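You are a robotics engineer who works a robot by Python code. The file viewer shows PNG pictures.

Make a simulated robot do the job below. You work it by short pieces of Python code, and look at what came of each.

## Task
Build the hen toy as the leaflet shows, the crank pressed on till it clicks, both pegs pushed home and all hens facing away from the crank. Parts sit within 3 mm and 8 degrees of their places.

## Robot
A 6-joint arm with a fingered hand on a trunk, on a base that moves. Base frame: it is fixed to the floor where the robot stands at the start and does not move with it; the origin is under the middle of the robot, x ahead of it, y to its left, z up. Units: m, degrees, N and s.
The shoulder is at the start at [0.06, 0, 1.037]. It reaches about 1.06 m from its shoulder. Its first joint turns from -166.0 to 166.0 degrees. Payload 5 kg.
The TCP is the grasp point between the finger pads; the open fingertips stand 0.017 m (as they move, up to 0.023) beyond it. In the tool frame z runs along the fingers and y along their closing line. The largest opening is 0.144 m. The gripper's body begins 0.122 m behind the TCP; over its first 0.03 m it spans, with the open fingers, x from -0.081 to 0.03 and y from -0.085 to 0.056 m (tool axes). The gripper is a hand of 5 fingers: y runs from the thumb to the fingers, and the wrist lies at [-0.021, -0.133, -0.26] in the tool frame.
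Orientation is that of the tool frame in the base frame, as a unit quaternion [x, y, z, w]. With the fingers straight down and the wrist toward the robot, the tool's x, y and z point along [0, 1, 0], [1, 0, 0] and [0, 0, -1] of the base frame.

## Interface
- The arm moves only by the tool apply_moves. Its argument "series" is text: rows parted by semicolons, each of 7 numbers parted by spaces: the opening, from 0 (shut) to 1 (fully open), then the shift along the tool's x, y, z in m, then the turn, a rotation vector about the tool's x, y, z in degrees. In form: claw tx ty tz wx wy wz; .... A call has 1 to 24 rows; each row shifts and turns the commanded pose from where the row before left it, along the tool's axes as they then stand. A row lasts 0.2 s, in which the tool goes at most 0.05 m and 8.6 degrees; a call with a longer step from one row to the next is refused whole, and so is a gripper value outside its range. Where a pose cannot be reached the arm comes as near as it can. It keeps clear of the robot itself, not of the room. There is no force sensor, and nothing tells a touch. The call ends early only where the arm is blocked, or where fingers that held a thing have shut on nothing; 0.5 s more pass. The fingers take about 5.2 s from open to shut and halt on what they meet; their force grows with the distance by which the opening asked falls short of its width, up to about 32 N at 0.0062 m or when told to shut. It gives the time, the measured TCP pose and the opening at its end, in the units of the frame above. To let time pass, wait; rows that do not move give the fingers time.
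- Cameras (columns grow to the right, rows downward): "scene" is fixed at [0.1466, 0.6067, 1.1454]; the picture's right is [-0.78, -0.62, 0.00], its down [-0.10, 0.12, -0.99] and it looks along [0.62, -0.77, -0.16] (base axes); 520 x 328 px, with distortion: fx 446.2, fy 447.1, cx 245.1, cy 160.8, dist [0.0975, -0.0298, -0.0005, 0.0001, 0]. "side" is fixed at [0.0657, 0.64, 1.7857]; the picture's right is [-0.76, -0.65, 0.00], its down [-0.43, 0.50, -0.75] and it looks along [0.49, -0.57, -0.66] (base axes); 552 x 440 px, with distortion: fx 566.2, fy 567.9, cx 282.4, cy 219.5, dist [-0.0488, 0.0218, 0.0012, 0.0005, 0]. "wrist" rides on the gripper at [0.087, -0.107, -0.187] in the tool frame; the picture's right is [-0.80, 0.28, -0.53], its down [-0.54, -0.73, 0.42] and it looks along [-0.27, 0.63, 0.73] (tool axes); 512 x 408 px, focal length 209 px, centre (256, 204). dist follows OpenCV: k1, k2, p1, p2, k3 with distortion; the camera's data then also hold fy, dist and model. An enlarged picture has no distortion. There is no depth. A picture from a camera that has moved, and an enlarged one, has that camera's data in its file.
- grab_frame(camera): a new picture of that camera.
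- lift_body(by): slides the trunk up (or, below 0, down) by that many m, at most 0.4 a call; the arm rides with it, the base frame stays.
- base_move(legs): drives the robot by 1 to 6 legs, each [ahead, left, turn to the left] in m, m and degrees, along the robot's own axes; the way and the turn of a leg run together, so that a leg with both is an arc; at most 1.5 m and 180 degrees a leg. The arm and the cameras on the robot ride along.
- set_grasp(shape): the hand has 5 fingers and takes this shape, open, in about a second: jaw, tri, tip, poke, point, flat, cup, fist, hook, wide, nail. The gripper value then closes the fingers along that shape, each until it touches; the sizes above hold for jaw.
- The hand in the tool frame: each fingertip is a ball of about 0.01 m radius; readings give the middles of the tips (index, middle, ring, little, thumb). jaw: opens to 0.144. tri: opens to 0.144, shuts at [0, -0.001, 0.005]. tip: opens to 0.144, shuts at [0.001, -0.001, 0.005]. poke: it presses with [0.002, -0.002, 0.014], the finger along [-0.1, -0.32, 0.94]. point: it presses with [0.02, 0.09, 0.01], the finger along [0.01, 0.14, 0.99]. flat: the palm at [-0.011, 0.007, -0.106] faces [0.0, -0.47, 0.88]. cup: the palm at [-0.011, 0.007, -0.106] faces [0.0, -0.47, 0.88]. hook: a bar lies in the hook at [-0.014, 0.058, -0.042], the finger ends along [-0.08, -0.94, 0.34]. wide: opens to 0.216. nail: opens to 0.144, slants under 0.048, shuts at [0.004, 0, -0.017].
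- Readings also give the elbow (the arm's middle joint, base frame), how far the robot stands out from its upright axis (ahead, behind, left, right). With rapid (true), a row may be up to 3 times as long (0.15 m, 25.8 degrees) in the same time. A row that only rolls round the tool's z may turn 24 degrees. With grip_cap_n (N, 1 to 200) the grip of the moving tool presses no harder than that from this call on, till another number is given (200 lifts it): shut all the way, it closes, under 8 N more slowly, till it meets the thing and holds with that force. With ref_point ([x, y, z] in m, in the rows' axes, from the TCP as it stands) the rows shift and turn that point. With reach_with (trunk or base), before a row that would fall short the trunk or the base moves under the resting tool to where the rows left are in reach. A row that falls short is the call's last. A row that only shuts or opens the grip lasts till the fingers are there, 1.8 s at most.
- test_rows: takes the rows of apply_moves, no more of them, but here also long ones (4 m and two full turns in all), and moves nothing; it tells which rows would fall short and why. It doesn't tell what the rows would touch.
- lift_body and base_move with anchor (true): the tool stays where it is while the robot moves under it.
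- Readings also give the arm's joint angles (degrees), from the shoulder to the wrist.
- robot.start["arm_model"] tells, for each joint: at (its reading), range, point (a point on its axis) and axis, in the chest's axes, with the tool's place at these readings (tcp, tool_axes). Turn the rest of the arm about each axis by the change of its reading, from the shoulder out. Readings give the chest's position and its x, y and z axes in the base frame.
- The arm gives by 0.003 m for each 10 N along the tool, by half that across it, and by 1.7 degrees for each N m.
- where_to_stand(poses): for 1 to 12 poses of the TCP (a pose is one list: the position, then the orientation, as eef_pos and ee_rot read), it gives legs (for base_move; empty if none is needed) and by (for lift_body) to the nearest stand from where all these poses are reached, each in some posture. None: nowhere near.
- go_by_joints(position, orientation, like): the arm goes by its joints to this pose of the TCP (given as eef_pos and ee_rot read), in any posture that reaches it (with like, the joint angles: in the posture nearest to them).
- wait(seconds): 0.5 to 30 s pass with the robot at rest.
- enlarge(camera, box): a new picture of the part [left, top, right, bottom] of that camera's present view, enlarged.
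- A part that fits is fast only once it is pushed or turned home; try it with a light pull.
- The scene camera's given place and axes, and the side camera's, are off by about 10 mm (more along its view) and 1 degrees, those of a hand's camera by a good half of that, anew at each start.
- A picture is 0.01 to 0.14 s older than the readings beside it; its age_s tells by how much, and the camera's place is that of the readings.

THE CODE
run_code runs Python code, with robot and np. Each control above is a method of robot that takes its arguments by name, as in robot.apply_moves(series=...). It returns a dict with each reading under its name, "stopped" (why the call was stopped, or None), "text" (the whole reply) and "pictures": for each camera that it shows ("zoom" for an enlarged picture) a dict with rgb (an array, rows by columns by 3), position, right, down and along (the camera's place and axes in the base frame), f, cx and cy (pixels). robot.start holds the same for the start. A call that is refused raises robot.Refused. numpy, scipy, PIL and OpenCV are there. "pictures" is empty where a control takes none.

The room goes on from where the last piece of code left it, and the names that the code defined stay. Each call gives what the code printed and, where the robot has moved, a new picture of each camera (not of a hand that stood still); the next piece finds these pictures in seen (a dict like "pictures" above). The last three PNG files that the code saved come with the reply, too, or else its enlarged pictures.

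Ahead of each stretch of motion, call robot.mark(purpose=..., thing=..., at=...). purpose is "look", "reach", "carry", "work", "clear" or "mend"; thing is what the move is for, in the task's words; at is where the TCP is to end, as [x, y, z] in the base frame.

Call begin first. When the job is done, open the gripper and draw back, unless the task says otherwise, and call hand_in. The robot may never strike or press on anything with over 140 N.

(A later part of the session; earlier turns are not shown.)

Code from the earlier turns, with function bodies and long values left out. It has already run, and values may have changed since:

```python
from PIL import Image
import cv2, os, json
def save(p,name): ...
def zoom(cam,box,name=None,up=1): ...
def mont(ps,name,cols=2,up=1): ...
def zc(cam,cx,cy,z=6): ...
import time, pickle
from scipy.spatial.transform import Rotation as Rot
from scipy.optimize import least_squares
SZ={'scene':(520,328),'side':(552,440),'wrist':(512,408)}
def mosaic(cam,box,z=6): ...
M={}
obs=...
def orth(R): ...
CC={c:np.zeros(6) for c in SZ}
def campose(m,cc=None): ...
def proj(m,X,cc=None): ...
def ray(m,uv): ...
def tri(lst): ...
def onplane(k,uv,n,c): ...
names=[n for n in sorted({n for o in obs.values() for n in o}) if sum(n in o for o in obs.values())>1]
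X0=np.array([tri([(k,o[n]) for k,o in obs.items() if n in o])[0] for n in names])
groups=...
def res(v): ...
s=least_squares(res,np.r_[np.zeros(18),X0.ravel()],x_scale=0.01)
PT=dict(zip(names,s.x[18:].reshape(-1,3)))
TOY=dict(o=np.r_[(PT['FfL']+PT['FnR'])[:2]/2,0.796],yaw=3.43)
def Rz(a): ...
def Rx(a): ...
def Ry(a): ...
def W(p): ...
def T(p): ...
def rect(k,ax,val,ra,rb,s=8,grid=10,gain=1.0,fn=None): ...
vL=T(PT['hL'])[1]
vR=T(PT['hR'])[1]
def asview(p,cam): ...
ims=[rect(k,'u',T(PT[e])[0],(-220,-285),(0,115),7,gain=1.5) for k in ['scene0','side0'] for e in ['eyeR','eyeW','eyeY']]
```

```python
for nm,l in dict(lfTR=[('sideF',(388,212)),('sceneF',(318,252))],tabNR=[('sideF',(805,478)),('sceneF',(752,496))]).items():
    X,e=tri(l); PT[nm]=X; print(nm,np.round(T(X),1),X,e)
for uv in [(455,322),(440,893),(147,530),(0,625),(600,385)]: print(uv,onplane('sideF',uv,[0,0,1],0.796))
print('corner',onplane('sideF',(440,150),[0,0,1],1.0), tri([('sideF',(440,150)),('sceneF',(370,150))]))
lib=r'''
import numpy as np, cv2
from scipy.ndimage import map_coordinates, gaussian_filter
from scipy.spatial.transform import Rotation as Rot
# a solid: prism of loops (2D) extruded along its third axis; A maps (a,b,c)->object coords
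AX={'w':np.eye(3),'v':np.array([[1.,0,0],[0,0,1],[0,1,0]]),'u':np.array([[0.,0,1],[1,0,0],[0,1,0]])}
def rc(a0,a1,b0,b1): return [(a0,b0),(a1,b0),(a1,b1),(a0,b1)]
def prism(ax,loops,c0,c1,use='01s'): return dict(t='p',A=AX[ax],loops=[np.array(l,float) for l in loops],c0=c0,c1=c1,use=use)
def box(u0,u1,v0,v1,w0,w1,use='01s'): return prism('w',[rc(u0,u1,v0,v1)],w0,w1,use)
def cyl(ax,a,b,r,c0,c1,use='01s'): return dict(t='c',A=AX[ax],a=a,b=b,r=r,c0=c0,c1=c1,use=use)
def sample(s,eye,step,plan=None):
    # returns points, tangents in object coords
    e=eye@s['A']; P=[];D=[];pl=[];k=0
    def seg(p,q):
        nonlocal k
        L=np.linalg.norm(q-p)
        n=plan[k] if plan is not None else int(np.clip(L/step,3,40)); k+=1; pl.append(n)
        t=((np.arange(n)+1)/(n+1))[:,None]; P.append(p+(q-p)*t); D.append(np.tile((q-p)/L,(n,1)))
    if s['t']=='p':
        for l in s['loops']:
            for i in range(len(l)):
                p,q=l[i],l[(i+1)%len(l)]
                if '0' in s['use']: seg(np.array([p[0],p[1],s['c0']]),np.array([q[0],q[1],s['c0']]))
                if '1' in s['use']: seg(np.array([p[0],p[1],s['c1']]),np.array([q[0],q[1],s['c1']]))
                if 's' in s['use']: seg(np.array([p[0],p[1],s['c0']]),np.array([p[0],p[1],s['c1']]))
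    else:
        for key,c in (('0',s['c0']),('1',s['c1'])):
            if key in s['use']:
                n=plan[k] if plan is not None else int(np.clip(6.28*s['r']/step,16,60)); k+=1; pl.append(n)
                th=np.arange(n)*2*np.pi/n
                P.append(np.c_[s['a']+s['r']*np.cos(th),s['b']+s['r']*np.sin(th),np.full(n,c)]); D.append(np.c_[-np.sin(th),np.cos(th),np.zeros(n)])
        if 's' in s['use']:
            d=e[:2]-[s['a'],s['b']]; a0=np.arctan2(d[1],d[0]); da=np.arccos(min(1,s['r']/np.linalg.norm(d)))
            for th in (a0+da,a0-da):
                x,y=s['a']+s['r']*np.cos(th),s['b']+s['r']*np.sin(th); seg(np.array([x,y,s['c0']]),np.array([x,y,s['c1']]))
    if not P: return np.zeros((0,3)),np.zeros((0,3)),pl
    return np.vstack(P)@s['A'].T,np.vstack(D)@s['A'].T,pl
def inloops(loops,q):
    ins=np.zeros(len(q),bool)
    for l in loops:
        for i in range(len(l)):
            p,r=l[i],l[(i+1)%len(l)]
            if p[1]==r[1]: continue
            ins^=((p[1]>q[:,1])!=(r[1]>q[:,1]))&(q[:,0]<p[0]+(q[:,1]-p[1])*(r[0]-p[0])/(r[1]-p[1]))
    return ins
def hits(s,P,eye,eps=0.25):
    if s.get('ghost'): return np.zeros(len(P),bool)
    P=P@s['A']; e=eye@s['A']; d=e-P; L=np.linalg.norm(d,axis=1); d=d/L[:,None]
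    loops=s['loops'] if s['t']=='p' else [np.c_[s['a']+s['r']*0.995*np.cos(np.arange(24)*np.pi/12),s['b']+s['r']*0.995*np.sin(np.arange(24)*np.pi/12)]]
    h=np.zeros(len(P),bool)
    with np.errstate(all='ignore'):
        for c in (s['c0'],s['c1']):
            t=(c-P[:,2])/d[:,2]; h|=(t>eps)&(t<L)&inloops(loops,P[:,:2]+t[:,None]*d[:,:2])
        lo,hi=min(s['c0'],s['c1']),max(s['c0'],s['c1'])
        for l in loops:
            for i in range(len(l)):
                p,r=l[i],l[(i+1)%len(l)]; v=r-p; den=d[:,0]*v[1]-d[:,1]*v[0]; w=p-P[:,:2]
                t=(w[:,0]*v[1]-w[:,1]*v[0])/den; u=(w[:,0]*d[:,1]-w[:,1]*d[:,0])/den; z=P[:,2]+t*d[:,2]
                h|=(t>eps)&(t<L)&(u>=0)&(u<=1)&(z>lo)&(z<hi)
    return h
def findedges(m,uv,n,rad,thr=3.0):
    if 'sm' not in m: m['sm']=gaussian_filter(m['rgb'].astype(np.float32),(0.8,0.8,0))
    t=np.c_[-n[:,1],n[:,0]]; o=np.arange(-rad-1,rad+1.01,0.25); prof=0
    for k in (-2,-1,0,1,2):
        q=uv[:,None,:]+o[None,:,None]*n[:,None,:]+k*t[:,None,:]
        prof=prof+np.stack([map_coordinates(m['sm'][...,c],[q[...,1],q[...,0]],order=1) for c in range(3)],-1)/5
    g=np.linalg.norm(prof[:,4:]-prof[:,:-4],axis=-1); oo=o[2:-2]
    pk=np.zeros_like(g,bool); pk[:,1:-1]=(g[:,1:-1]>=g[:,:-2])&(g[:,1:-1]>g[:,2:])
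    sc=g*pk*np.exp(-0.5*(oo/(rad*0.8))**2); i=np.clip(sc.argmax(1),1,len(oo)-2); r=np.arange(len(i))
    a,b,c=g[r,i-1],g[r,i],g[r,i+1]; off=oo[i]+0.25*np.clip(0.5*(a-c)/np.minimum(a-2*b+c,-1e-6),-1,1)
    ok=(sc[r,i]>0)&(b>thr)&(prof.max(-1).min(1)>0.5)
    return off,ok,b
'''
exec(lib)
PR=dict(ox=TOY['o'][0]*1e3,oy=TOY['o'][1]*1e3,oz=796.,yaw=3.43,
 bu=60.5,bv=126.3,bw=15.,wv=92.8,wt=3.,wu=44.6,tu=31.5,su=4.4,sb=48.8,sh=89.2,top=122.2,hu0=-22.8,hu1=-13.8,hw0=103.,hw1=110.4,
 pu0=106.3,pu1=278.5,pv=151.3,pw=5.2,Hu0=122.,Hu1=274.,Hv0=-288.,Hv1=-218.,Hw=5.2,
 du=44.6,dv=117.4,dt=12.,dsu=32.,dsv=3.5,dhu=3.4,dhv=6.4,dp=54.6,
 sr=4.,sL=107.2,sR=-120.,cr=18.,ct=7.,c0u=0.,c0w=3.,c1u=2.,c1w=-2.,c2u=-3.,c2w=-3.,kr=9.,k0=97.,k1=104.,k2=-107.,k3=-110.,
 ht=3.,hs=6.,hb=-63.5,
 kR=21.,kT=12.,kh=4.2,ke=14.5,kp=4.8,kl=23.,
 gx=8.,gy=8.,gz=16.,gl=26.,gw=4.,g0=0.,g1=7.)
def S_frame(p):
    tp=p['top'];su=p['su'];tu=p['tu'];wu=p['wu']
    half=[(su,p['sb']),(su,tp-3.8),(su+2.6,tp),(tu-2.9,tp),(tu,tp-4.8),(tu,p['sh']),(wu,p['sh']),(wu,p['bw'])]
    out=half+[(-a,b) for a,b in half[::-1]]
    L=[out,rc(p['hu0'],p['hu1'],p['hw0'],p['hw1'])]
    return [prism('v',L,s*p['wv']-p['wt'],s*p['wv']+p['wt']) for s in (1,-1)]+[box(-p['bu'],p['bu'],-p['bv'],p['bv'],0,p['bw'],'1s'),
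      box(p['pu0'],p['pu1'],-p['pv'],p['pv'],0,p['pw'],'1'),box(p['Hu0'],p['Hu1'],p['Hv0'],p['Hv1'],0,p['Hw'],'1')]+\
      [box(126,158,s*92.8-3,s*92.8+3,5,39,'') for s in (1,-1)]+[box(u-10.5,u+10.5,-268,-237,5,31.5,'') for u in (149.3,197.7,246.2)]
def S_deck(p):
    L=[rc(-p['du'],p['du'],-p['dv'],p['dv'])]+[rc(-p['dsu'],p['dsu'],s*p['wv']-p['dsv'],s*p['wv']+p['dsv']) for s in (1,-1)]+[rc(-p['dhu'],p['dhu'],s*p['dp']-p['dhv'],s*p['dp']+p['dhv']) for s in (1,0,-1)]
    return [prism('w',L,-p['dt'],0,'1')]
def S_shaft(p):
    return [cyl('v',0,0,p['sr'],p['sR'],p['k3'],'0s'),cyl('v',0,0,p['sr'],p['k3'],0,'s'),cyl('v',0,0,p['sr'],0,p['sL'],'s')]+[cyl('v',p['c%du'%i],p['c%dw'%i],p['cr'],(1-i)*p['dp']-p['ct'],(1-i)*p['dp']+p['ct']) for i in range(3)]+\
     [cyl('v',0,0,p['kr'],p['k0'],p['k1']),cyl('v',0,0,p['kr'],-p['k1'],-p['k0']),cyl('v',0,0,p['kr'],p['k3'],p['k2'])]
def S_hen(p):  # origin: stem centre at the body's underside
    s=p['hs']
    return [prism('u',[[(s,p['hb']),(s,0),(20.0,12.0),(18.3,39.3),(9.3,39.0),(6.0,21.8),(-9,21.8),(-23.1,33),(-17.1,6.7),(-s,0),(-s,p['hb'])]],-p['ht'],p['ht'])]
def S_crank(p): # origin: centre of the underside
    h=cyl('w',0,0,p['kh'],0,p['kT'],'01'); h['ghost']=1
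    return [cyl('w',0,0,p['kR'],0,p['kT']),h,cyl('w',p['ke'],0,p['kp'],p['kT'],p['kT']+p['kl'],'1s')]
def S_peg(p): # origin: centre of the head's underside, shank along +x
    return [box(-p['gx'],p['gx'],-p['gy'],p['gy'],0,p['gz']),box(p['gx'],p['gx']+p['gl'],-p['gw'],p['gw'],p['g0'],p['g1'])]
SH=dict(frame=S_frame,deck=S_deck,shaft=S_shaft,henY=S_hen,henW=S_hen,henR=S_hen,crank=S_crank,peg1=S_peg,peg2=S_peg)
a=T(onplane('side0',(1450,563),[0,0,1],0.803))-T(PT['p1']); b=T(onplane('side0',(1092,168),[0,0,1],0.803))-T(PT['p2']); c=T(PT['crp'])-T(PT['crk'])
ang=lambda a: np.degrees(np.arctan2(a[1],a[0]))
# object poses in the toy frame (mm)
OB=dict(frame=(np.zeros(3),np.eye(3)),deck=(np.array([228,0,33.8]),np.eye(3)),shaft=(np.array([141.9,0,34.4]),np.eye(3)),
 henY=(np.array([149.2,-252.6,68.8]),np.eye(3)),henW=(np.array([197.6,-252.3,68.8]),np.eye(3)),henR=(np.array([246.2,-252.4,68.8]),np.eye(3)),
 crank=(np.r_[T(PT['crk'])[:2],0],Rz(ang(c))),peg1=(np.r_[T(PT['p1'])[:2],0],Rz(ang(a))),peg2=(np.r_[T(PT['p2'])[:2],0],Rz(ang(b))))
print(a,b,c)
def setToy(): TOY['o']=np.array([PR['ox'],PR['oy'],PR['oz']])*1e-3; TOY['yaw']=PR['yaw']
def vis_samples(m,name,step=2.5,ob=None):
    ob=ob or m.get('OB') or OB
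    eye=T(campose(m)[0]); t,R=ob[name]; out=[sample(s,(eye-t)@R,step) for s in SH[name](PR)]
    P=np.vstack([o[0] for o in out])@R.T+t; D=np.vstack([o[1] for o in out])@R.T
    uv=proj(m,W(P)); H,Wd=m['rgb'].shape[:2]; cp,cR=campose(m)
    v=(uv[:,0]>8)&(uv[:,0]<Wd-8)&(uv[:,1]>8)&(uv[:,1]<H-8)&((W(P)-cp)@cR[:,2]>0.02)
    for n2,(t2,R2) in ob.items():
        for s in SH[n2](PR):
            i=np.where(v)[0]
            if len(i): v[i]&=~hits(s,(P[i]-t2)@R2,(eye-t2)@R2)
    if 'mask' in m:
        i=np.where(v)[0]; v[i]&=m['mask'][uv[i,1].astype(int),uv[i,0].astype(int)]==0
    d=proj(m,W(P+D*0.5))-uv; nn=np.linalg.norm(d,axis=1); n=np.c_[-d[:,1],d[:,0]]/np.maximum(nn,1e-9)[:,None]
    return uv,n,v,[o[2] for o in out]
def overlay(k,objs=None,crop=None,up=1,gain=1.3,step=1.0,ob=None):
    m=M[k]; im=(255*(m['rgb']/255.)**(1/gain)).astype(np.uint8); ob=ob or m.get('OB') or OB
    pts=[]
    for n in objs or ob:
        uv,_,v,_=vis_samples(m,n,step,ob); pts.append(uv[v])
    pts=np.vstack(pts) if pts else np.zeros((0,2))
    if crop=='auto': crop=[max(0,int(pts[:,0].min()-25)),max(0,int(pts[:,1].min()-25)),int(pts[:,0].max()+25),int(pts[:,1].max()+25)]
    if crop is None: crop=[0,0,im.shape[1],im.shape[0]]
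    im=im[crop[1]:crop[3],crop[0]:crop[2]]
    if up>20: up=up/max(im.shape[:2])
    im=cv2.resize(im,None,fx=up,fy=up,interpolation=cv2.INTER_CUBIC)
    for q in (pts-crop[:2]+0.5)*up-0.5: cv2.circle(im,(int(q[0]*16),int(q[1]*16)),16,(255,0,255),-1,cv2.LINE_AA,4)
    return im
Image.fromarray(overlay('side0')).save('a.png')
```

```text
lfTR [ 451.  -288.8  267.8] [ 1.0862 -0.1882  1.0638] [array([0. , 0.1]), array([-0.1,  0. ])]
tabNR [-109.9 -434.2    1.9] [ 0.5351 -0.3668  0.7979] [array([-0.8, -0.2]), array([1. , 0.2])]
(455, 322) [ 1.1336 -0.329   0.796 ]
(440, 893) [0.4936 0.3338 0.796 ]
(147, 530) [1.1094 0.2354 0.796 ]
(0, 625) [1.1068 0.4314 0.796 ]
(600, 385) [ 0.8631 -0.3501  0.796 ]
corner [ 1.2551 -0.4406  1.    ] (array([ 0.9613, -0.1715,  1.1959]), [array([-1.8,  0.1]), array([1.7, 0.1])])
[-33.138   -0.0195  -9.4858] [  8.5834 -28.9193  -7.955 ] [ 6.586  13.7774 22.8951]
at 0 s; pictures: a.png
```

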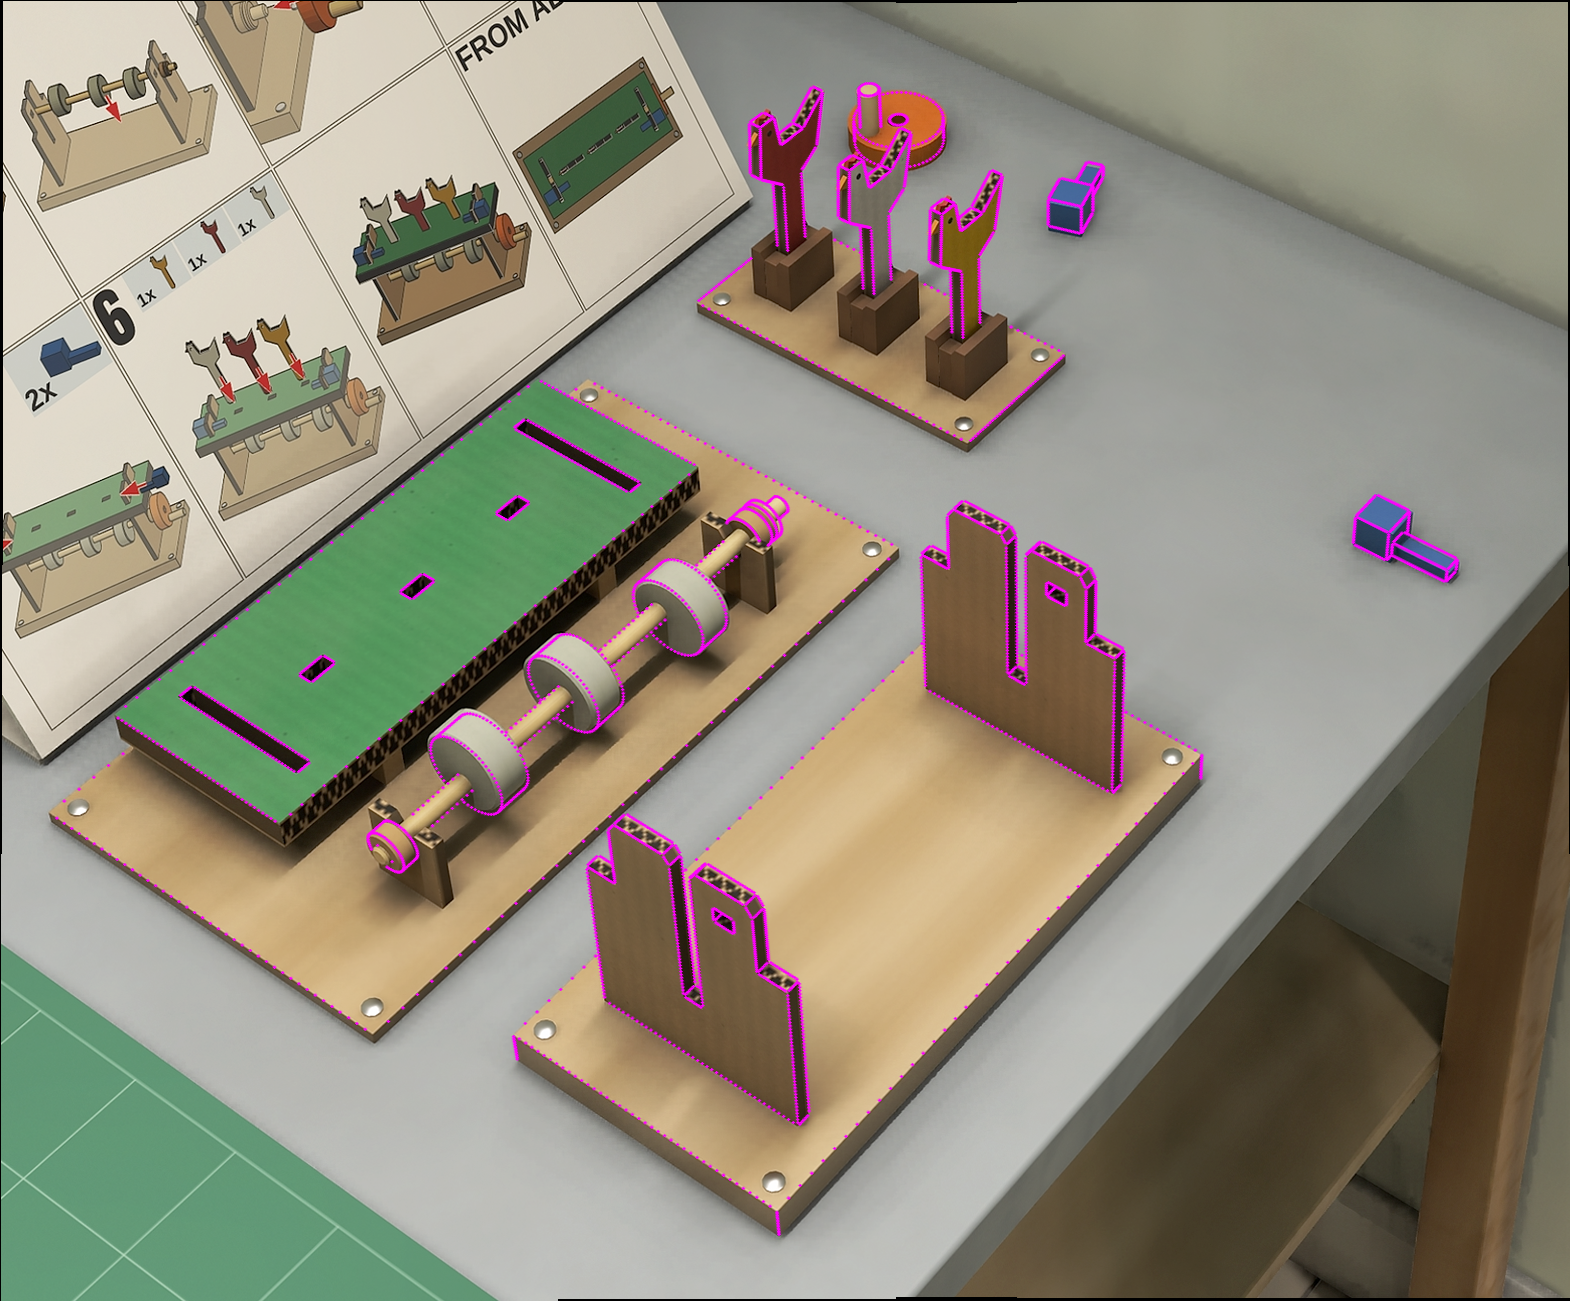

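```python
GAUGE=('ox','oy','oz','yaw')
def fit(views,objs,pars=(),cams=(),poses=None,vd=(),rads=(4,3,2),step=2.0,verbose=True,dsig=(0.0002,0.0006),extra=None,psig=(5,5),thr=3.0):
    # poses: {name: dof string of 'uvwabc'} fitted in the OB dict of the first view (shared dict)
    poses=poses or {}
    ob0=M[views[0]].get('OB') or OB
    for rad in rads:
        data=[]
        for k in views:
            m=M[k]; ob=m.get('OB') or OB
            for n in (objs[k] if isinstance(objs,dict) else objs):
                uv,nr,v,plan=vis_samples(m,n,step,ob)
                i=np.where(v)[0]
                if len(i)<3: continue
                off,ok,g=findedges(m,uv[i],nr[i],rad*m.get('rs',1),thr); i=i[ok]
                if len(i)<1: continue
                data.append(dict(k=k,n=n,i=i,nr=nr[i],c=(uv[i]*nr[i]).sum(1)+off[ok],w=np.clip(g[ok]/12,0.2,1)*m.get('wt',1),plan=plan,ob=ob,eye=(T(campose(m)[0])-ob[n][0])@ob[n][1],key=None))
        p0={a:PR[a] for a in pars}; c0={c:CC[c].copy() for c in cams}; o0={n:ob0[n] for n in poses}; d0={k:M[k].get('d',np.zeros(6)).copy() for k in vd}
        nv=len(pars)+6*len(cams)+sum(len(d) for d in poses.values())+6*len(vd)
        shp=[a for a in pars if a not in GAUGE]
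        def setv(x):
            j=0
            for a in pars: PR[a]=p0[a]+x[j]; j+=1
            setToy()
            for c in cams: CC[c]=c0[c]+x[j:j+6]*1e-3; j+=6
            for n,dof in poses.items():
                d=np.zeros(6)
                for ch in dof: d['uvwabc'.index(ch)]=x[j]; j+=1
                ob0[n]=(o0[n][0]+d[:3],Rot.from_rotvec(np.radians(d[3:])).as_matrix()@o0[n][1])
            for k in vd: M[k]['d']=d0[k]+x[j:j+6]*1e-3; j+=6
        def rs(x):
            setv(x); out=[]; key=tuple(PR[a] for a in shp); sol={}
            for D in data:
                if D['key']!=key:
                    if D['n'] not in sol: sol[D['n']]=SH[D['n']](PR)
                    D['P']=np.vstack([sample(s,D['eye'],step,pl)[0] for s,pl in zip(sol[D['n']],D['plan'])])[D['i']]; D['key']=key
                t,R=D['ob'][D['n']]
                out.append((proj(M[D['k']],W(D['P']@R.T+t))*D['nr']).sum(1)-D['c'])
            return out
        def pri(x):
            r=[x[:len(pars)]/np.array([50. if a in GAUGE else 5. for a in pars])]
            j=len(pars)+6*len(cams)
            for n,dof in poses.items():
                for ch in dof: r.append([x[j]/(psig[0] if ch in 'uvw' else psig[1])]); j+=1
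            for c in cams:
                s=0.6 if c=='wrist' else 1
                r+=[3*CC[c][:3]/(np.array([.006,.006,.012])*s),3*CC[c][3:]/(0.011*s)]
            for k in vd:
                ds=M[k].get('dsig',dsig); r+=[3*M[k]['d'][:3]/ds[0],3*M[k]['d'][3:]/ds[1]]
            if extra: r.append(extra())
            return np.concatenate(r)
        x=np.zeros(nv); w=np.concatenate([D['w'] for D in data])
        if nv:
            r0=np.concatenate(rs(x)); q0=pri(x); J=[];Q=[]
            for j in range(nv):
                e=np.zeros(nv);e[j]=0.01; J.append((np.concatenate(rs(e))-r0)/0.01); Q.append((pri(e)-q0)/0.01)
            J=np.array(J).T;Q=np.array(Q).T
            for it in range(15):
                r=r0+J@x; ww=w/0.5**2/(1+(r/max(0.5,rad*0.6**(it+1)))**2)
                H=J.T@(J*ww[:,None])+Q.T@Q
                x=-np.linalg.solve(H,J.T@(ww*r0)+Q.T@q0)
            fit.sd=3*np.sqrt(np.diag(np.linalg.inv(H)))
        out=rs(x)
    if verbose: print('  '.join('%s/%s n%d %.2f'%(D['k'],D['n'],len(r),np.median(abs(r))) for D,r in zip(data,out)))
    return data,out
def pp(n,ob=None):
    t,R=(ob or OB)[n]; print(n,np.round(t,2),np.round(Rot.from_matrix(R).as_euler('xyz',degrees=True),2))
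def pcam():
    for c in SZ: print(c,np.round(CC[c][:3]*1e3,2),np.round(np.degrees(CC[c][3:]),3))
V0=['side0','scene0','wrist0']
for k in V0: M[k]['OB']=OB
t=time.time()
fit(V0,list(OB),pars=[a for a in PR if a not in('hb','dt','sL','g0')],cams=list(SZ),poses=dict(deck='uvwc',shaft='uvwc',henY='uvwabc',henW='uvwabc',henR='uvwabc',crank='uvc',peg1='uvc',peg2='uvc'),rads=(4,3,2,2))
print(time.time()-t); print({a:round(v,2) for a,v in PR.items()}); pcam()
for n in OB: pp(n)
mont([overlay(k,[n],'auto',380) for n in ['crank','peg1','peg2','henY'] for k in V0],'a.png',cols=3)
mont([overlay(k,['shaft'],'auto',1000) for k in V0],'b.png',cols=2)
```

```text
side0/frame n1233 0.14  side0/deck n350 0.10  side0/shaft n480 0.18  side0/henY n169 0.27  side0/henW n168 0.24  side0/henR n167 0.31  side0/crank n137 0.11  side0/peg1 n113 0.11  side0/peg2 n92 0.13  scene0/frame n1070 0.22  scene0/deck n328 0.09  scene0/shaft n301 0.17  scene0/henY n161 0.23  scene0/henW n177 0.23  scene0/henR n178 0.25  scene0/crank n102 0.11  scene0/peg1 n111 0.20  scene0/peg2 n20 0.23  wrist0/frame n1198 0.11  wrist0/deck n350 0.11  wrist0/shaft n503 0.21  wrist0/henY n180 0.30  wrist0/henW n150 0.42  wrist0/henR n144 0.32  wrist0/crank n152 0.10  wrist0/peg1 n119 0.26  wrist0/peg2 n106 0.10
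8.050025701522827
{'ox': np.float64(614.94), 'oy': np.float64(73.19), 'oz': np.float64(801.14), 'yaw': np.float64(3.45), 'bu': np.float64(60.11), 'bv': np.float64(125.26), 'bw': np.float64(14.61), 'wv': np.float64(92.31), 'wt': np.float64(2.85), 'wu': np.float64(44.2), 'tu': np.float64(31.16), 'su': np.float64(4.38), 'sb': np.float64(47.91), 'sh': np.float64(87.99), 'top': np.float64(120.99), 'hu0': np.float64(-22.46), 'hu1': np.float64(-13.57), 'hw0': np.float64(101.69), 'hw1': np.float64(109.13), 'pu0': np.float64(105.43), 'pu1': np.float64(275.9), 'pv': np.float64(150.33), 'pw': np.float64(5.6), 'Hu0': np.float64(120.51), 'Hu1': np.float64(270.83), 'Hv0': np.float64(-285.72), 'Hv1': np.float64(-215.92), 'Hw': np.float64(5.58), 'du': np.float64(44.27), 'dv': np.float64(116.45), 'dt': 12.0, 'dsu': np.float64(31.71), 'dsv': np.float64(3.53), 'dhu': np.float64(3.3), 'dhv': np.float64(6.34), 'dp': np.float64(54.17), 'sr': np.float64(3.98), 'sL': 107.2, 'sR': np.float64(-118.43), 'cr': np.float64(18.08), 'ct': np.float64(7.1), 'c0u': np.float64(0.67), 'c0w': np.float64(5.01), 'c1u': np.float64(4.05), 'c1w': np.float64(-3.0), 'c2u': np.float64(-4.65), 'c2w': np.float64(-1.9), 'kr': np.float64(9.02), 'k0': np.float64(97.26), 'k1': np.float64(103.4), 'k2': np.float64(-105.32), 'k3': np.float64(-107.86), 'ht': np.float64(2.79), 'hs': np.float64(6.1), 'hb': -63.5, 'kR': np.float64(22.98), 'kT': np.float64(12.04), 'kh': np.float64(4.35), 'ke': np.float64(15.04), 'kp': np.float64(4.93), 'kl': np.float64(23.43), 'gx': np.float64(8.91), 'gy': np.float64(7.95), 'gz': np.float64(16.59), 'gl': np.float64(25.03), 'gw': np.float64(3.92), 'g0': 0.0, 'g1': np.float64(5.94)}
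scene [ 5.91 -0.53  3.54] [ 1.224 -0.699 -0.505]
side [ 1.45 -1.37 -5.72] [0.051 0.011 0.225]
wrist [-1.42 -2.03  5.19] [-0.551  0.55   0.071]
frame [0. 0. 0.] [0. 0. 0.]
deck [225.72  -0.04  33.72] [ 0.    0.   -0.02]
shaft [140.86   0.    33.87] [ 0.  0. -0.]
henY [ 147.48 -250.81   68.11] [-0.01 -0.11 -0.43]
henW [ 195.59 -250.83   68.12] [ 0.05  0.   -0.11]
henR [ 243.67 -250.86   68.09] [-0.02 -0.25  0.19]
crank [ 275.1  -364.22    0.  ] [ 0.    0.   67.43]
peg1 [ -47.63 -274.52    0.  ] [   0.      0.   -179.26]
peg2 [ 175.23 -364.57    0.  ] [  0.     0.   -71.46]
at 0 s; pictures: a.png, b.png
```

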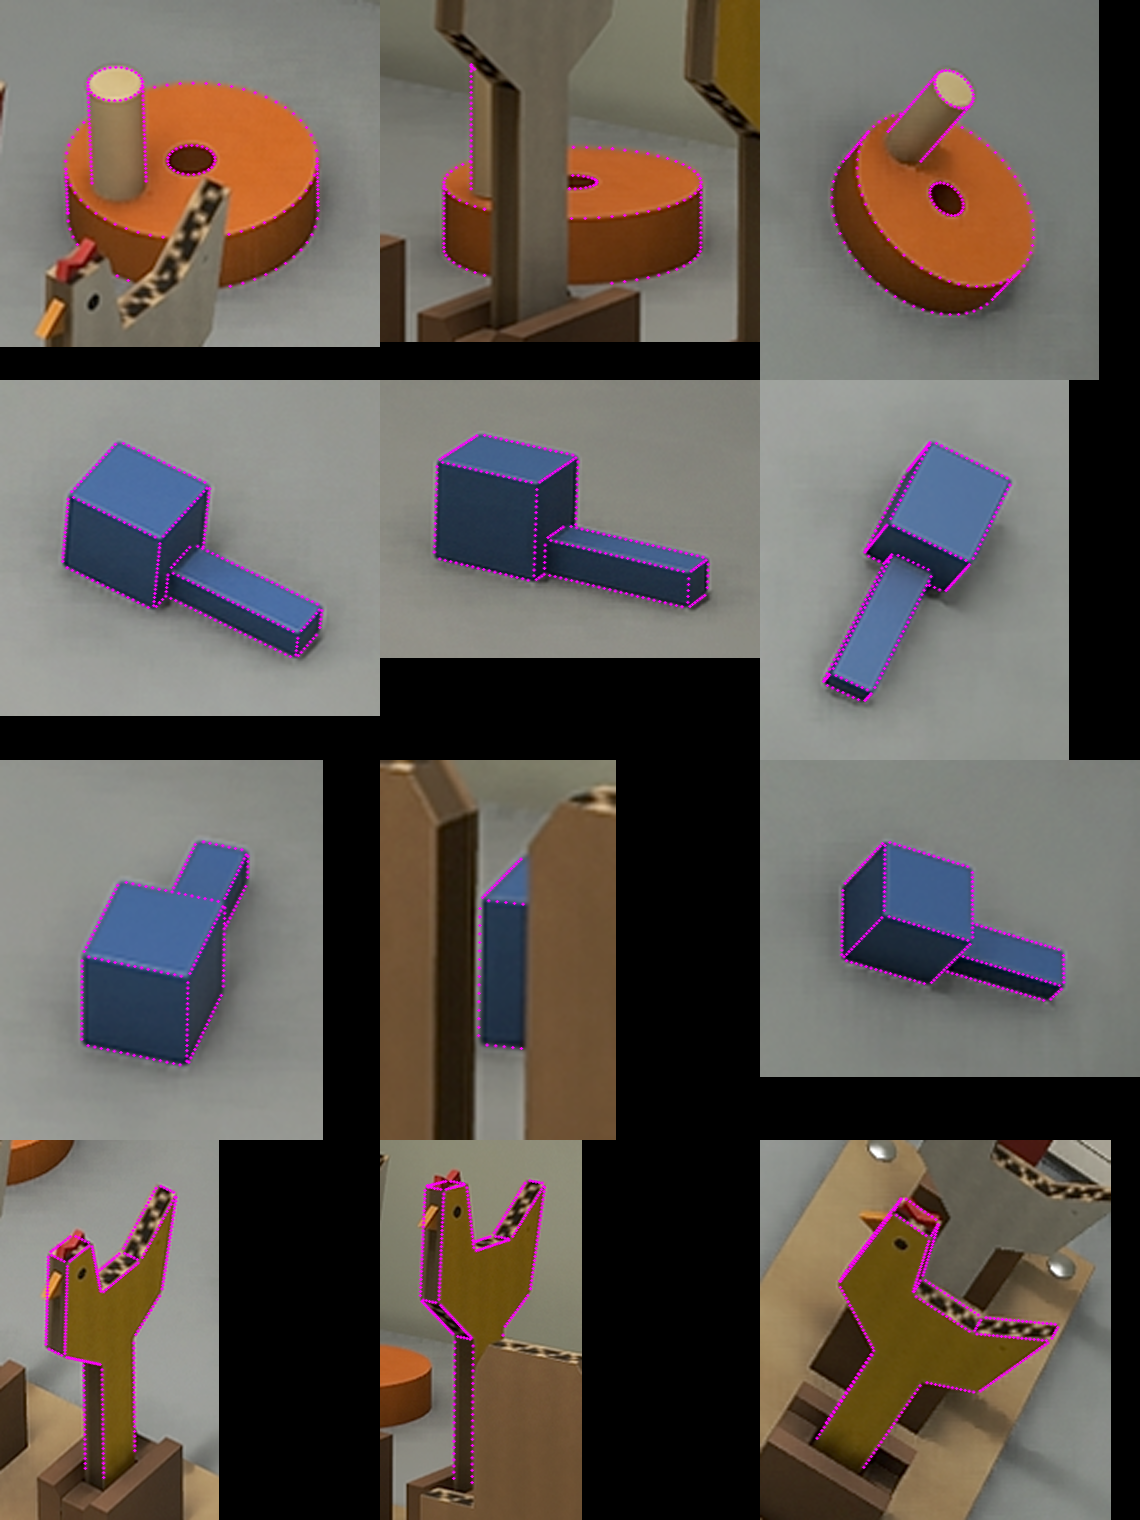

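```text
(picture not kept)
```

```python
M['sideH0']=mosaic('side',[375,0,552,190]); M['sceneH0']=mosaic('scene',[350,0,490,110]); M['wristH0']=mosaic('wrist',[190,120,400,370],z=4)
def toolpose(r): return np.array(r['eef_pos']),Rot.from_quat(r['ee_rot']).as_matrix()
def drawballs(k,cs,rs,im=None,gain=1.6,col=(0,255,0)):
    m=M[k]; im=(255*(m['rgb']/255.)**(1/gain)).astype(np.uint8) if im is None else im; p,R=campose(m)
    for c,r in zip(cs,rs):
        d=c-p; L=np.linalg.norm(d); d=d/L
        if L<r*1.05 or d@R[:,2]<0.2: continue
        a=np.cross(d,[0.1,0.2,1]);a/=np.linalg.norm(a);b=np.cross(d,a); th=np.linspace(0,2*np.pi,40)[:,None]
        q=proj(m,c-d*r*r/L+r*np.sqrt(1-r*r/L/L)*(np.cos(th)*a+np.sin(th)*b))
        cv2.polylines(im,[(q*16).astype(np.int32)],True,col,1,cv2.LINE_AA,4)
    return im
p,R=toolpose(robot.start); tips=p+np.array(robot.start['fingertips'])@R.T
ex=p+np.array([[0.087,-0.107,-0.187],[-0.021,-0.133,-0.26]])@R.T
mont([drawballs(k,list(tips)+list(ex),[0.01]*7) for k in ['sideH0','sceneH0']],'a.png')
Image.fromarray(drawballs('wristH0',tips,[0.01]*5)).save('b.png')
M['sideW']=mosaic('side',[330,200,480,440],z=4); Image.fromarray(overlay('sideW',['peg1'],gain=1.6)).save('c.png')
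def S_deck(p):
    L=[rc(-p['du'],p['du'],-p['dv'],p['dv'])]+[rc(-p['dsu'],p['dsu'],s*p['wv']-p['dsv'],s*p['wv']+p['dsv']) for s in (1,-1)]+[rc(-p['dhu'],p['dhu'],s*p['dp']-p['dhv'],s*p['dp']+p['dhv']) for s in (1,0,-1)]
    return [prism('w',L,-p['dt'],0,'1')]
for k,uv in [('scene0',(371,611)),('scene0',(190,537)),('side0',(283,847)),('side0',(120,741))]:
    n=Rz(TOY['yaw'])[:,1]; print(T(onplane(k,uv,n,n@W([0,116.45,0]))))
```

```text
[181.368  116.45    20.4038]
[269.3856 116.45    20.1825]
[182.3035 116.45    19.6709]
[270.2741 116.45    18.5015]
at 0 s; pictures: b.png, c.png
```

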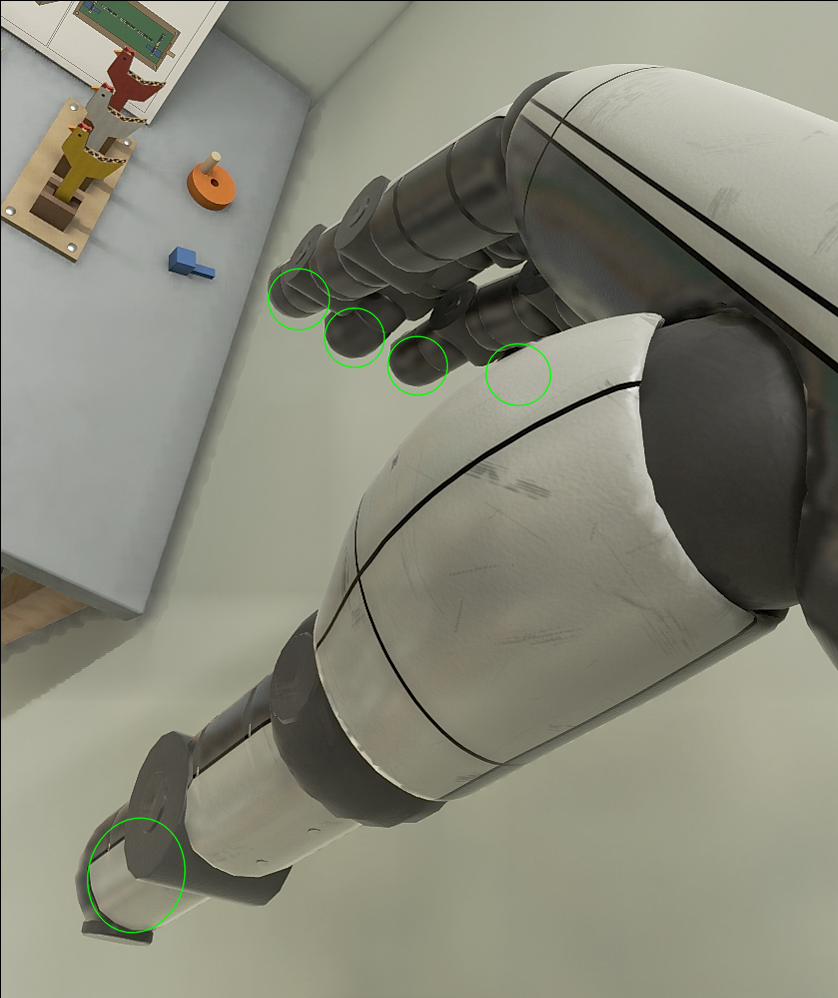

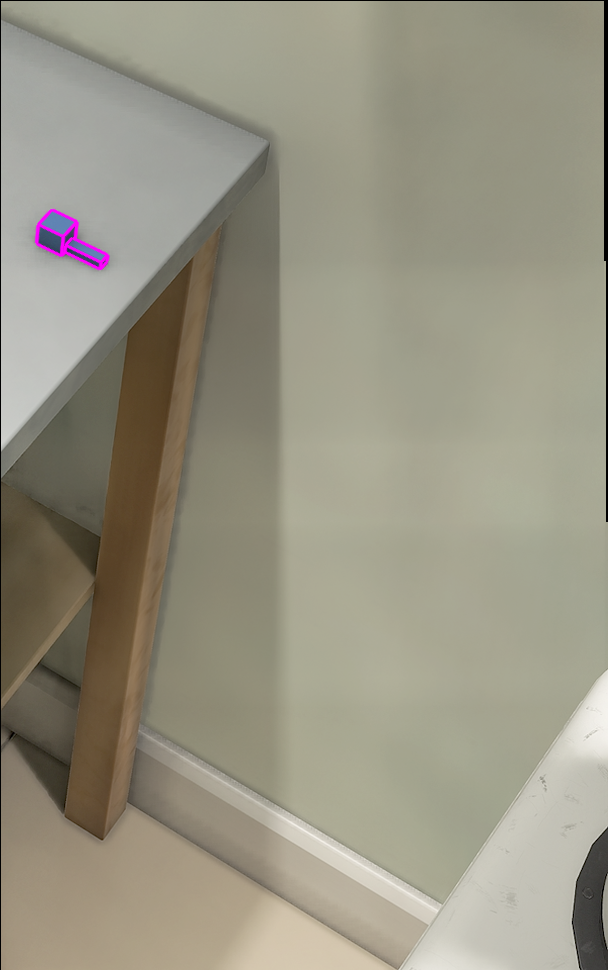

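```python
PR['dt']=13.7
for uv in [(130,805),(260,886),(392,967),(104,839),(66,817),(127,820)]: X=onplane('sideW',uv,[0,0,1],0); print(uv,X,T(X))
# room corner: vertical line seen in three cameras
A=[];b=[]
for k,uv in [('sideF',(440,150)),('sceneF',(370,150)),('wristH0',(365,50))]:
    p_,d=ray(M[k],uv); n=np.array([-d[1],d[0]]);n/=np.linalg.norm(n);A.append(n);b.append(n@p_[:2])
c=np.linalg.lstsq(np.array(A),np.array(b),rcond=None)[0]; print('corner',c,T(np.r_[c,0.8]))
for uv in [(308,95),(143,615)]: print(T(onplane('wristH0',uv,[0,0,1],TOY['o'][2])))
mont([drawballs(k,list(tips)+list(ex),[0.01]*7) for k in ['sideH0','sceneH0']],'h.png')
```

```text
(130, 805) [ 0.5496 -0.3624 -0.    ] [ -91.3992 -430.8303 -801.1434]
(260, 886) [ 0.4214 -0.3699  0.    ] [-219.862  -430.5973 -801.1434]
(392, 967) [ 0.2992 -0.378   0.    ] [-342.3502 -431.3684 -801.1434]
(104, 839) [ 0.5483 -0.3205  0.    ] [ -90.174  -388.9382 -801.1434]
(66, 817) [ 0.5859 -0.3165  0.    ] [ -52.4882 -387.254  -801.1434]
(127, 820) [ 0.5434 -0.3485  0.    ] [ -96.7925 -416.6444 -801.1434]
corner [ 1.1382 -0.3396] [ 497.4675 -443.5032   -1.1434]
[ 490.2987 -429.3935    0.    ]
[-110.4306 -435.3403    0.    ]
at 0 s; pictures: none, as the robot has not moved
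```

View /workdir/runs/start0/h.png

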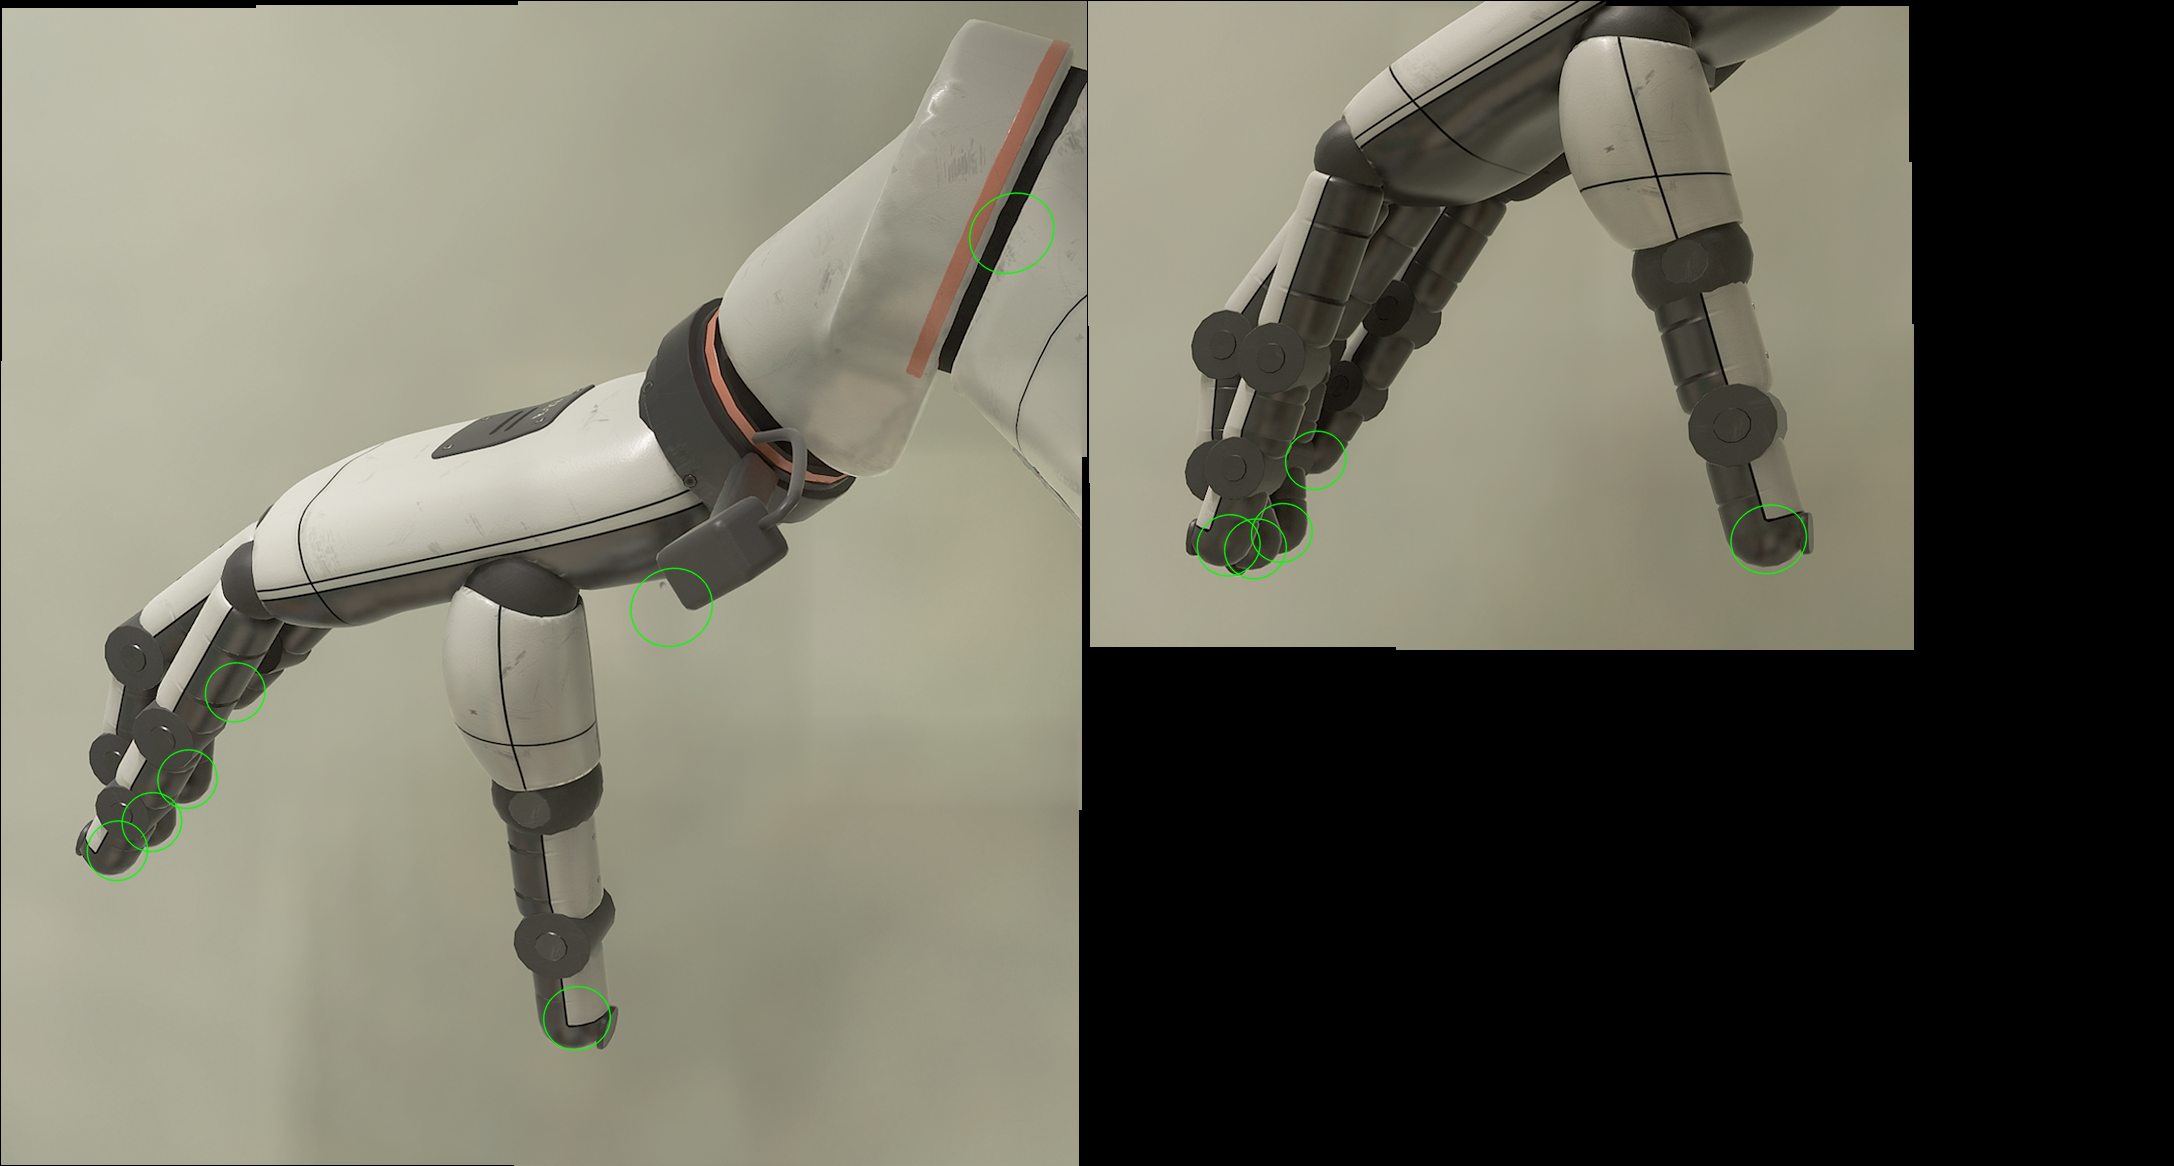

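```python
p,R=toolpose(robot.start)
for nm,a,b in [('iMCP',(258,580),(262,152)),('iPIP',(170,732),(192,357)),('tB',(520,600),(547,45)),('tMCP',(548,795),(604,265)),('tIP',(565,930),(649,424)),('tT',(572,1014),(678,530)),('iT',(110,845),(135,541))]:
    X,e=tri([('sideH0',a),('sceneH0',b)]); print(nm,(X-p)@R,e)
robot.mark(purpose='reach',thing='camshaft',at=list(W([145,0,36])))
last=robot.set_grasp(shape='tip'); print(last['text'])
M['sideH1']=mosaic('side',[375,0,552,190]); M['sceneH1']=mosaic('scene',[350,0,490,110])
p,R=toolpose(last); tips=p+np.array(last['fingertips'])@R.T
mont([drawballs(k,list(tips),[0.01]*5) for k in ['sideH1','sceneH1']],'a.png',up=0.8)
```

```text
iMCP [ 0.0211  0.0414 -0.1158] [array([-1.2, -0. ]), array([1.2, 0.2])]
iPIP [ 0.0212  0.0617 -0.0542] [array([1.2, 0.5]), array([-1.4,  0. ])]
tB [ 0.0212 -0.0418 -0.1383] [array([-0. ,  0.2]), array([-0. ,  0.1])]
tMCP [ 0.0123 -0.0599 -0.0756] [array([-2.3, -0.5]), array([2.6, 0.3])]
tIP [ 0.0068 -0.0737 -0.0298] [array([-1.6, -0.3]), array([1.8, 0.3])]
tT [ 0.0028 -0.0819  0.0008] [array([0.7, 0.4]), array([-0.8,  0.1])]
iT [0.009  0.0833 0.0035] [array([0.8, 0.4]), array([-0.9,  0. ])]
time: 0.9
eef_pos: [0.4383, -0.2571, 1.1628]
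ee_rot: [0.708, 0.706, 0.001, -0.001]
finger_gap: 0.1399
shape: tip
fingertips: [[0.0009, 0.0762, 0.0057], [-0.0132, -0.0054, -0.0609], [-0.0364, -0.0101, -0.0766], [-0.0518, -0.0135, -0.0791], [0.0001, -0.0825, 0.0033]]
joint angles: [48.7, -12.8, 0.0, 103.6, 7.7, 77.8, -77.2]
elbow: [0.0327, 0.0298, 1.3894]
trunk travel left (down, up): [-0.446, 0.144]
robot x, y, heading: [-0.0003, -0.0023, -0.0]
stands out: [0.528, 0.319, 0.319, 0.346]
chest position: [-0.0002, 0.0, 1.0362]
chest axes: [[1.0, 0.0, -0.0002], [0.0, 1.0, 0.0001], [0.0002, -0.0001, 1.0]]
at 1 s; pictures: scene, wrist, side, a.png
```

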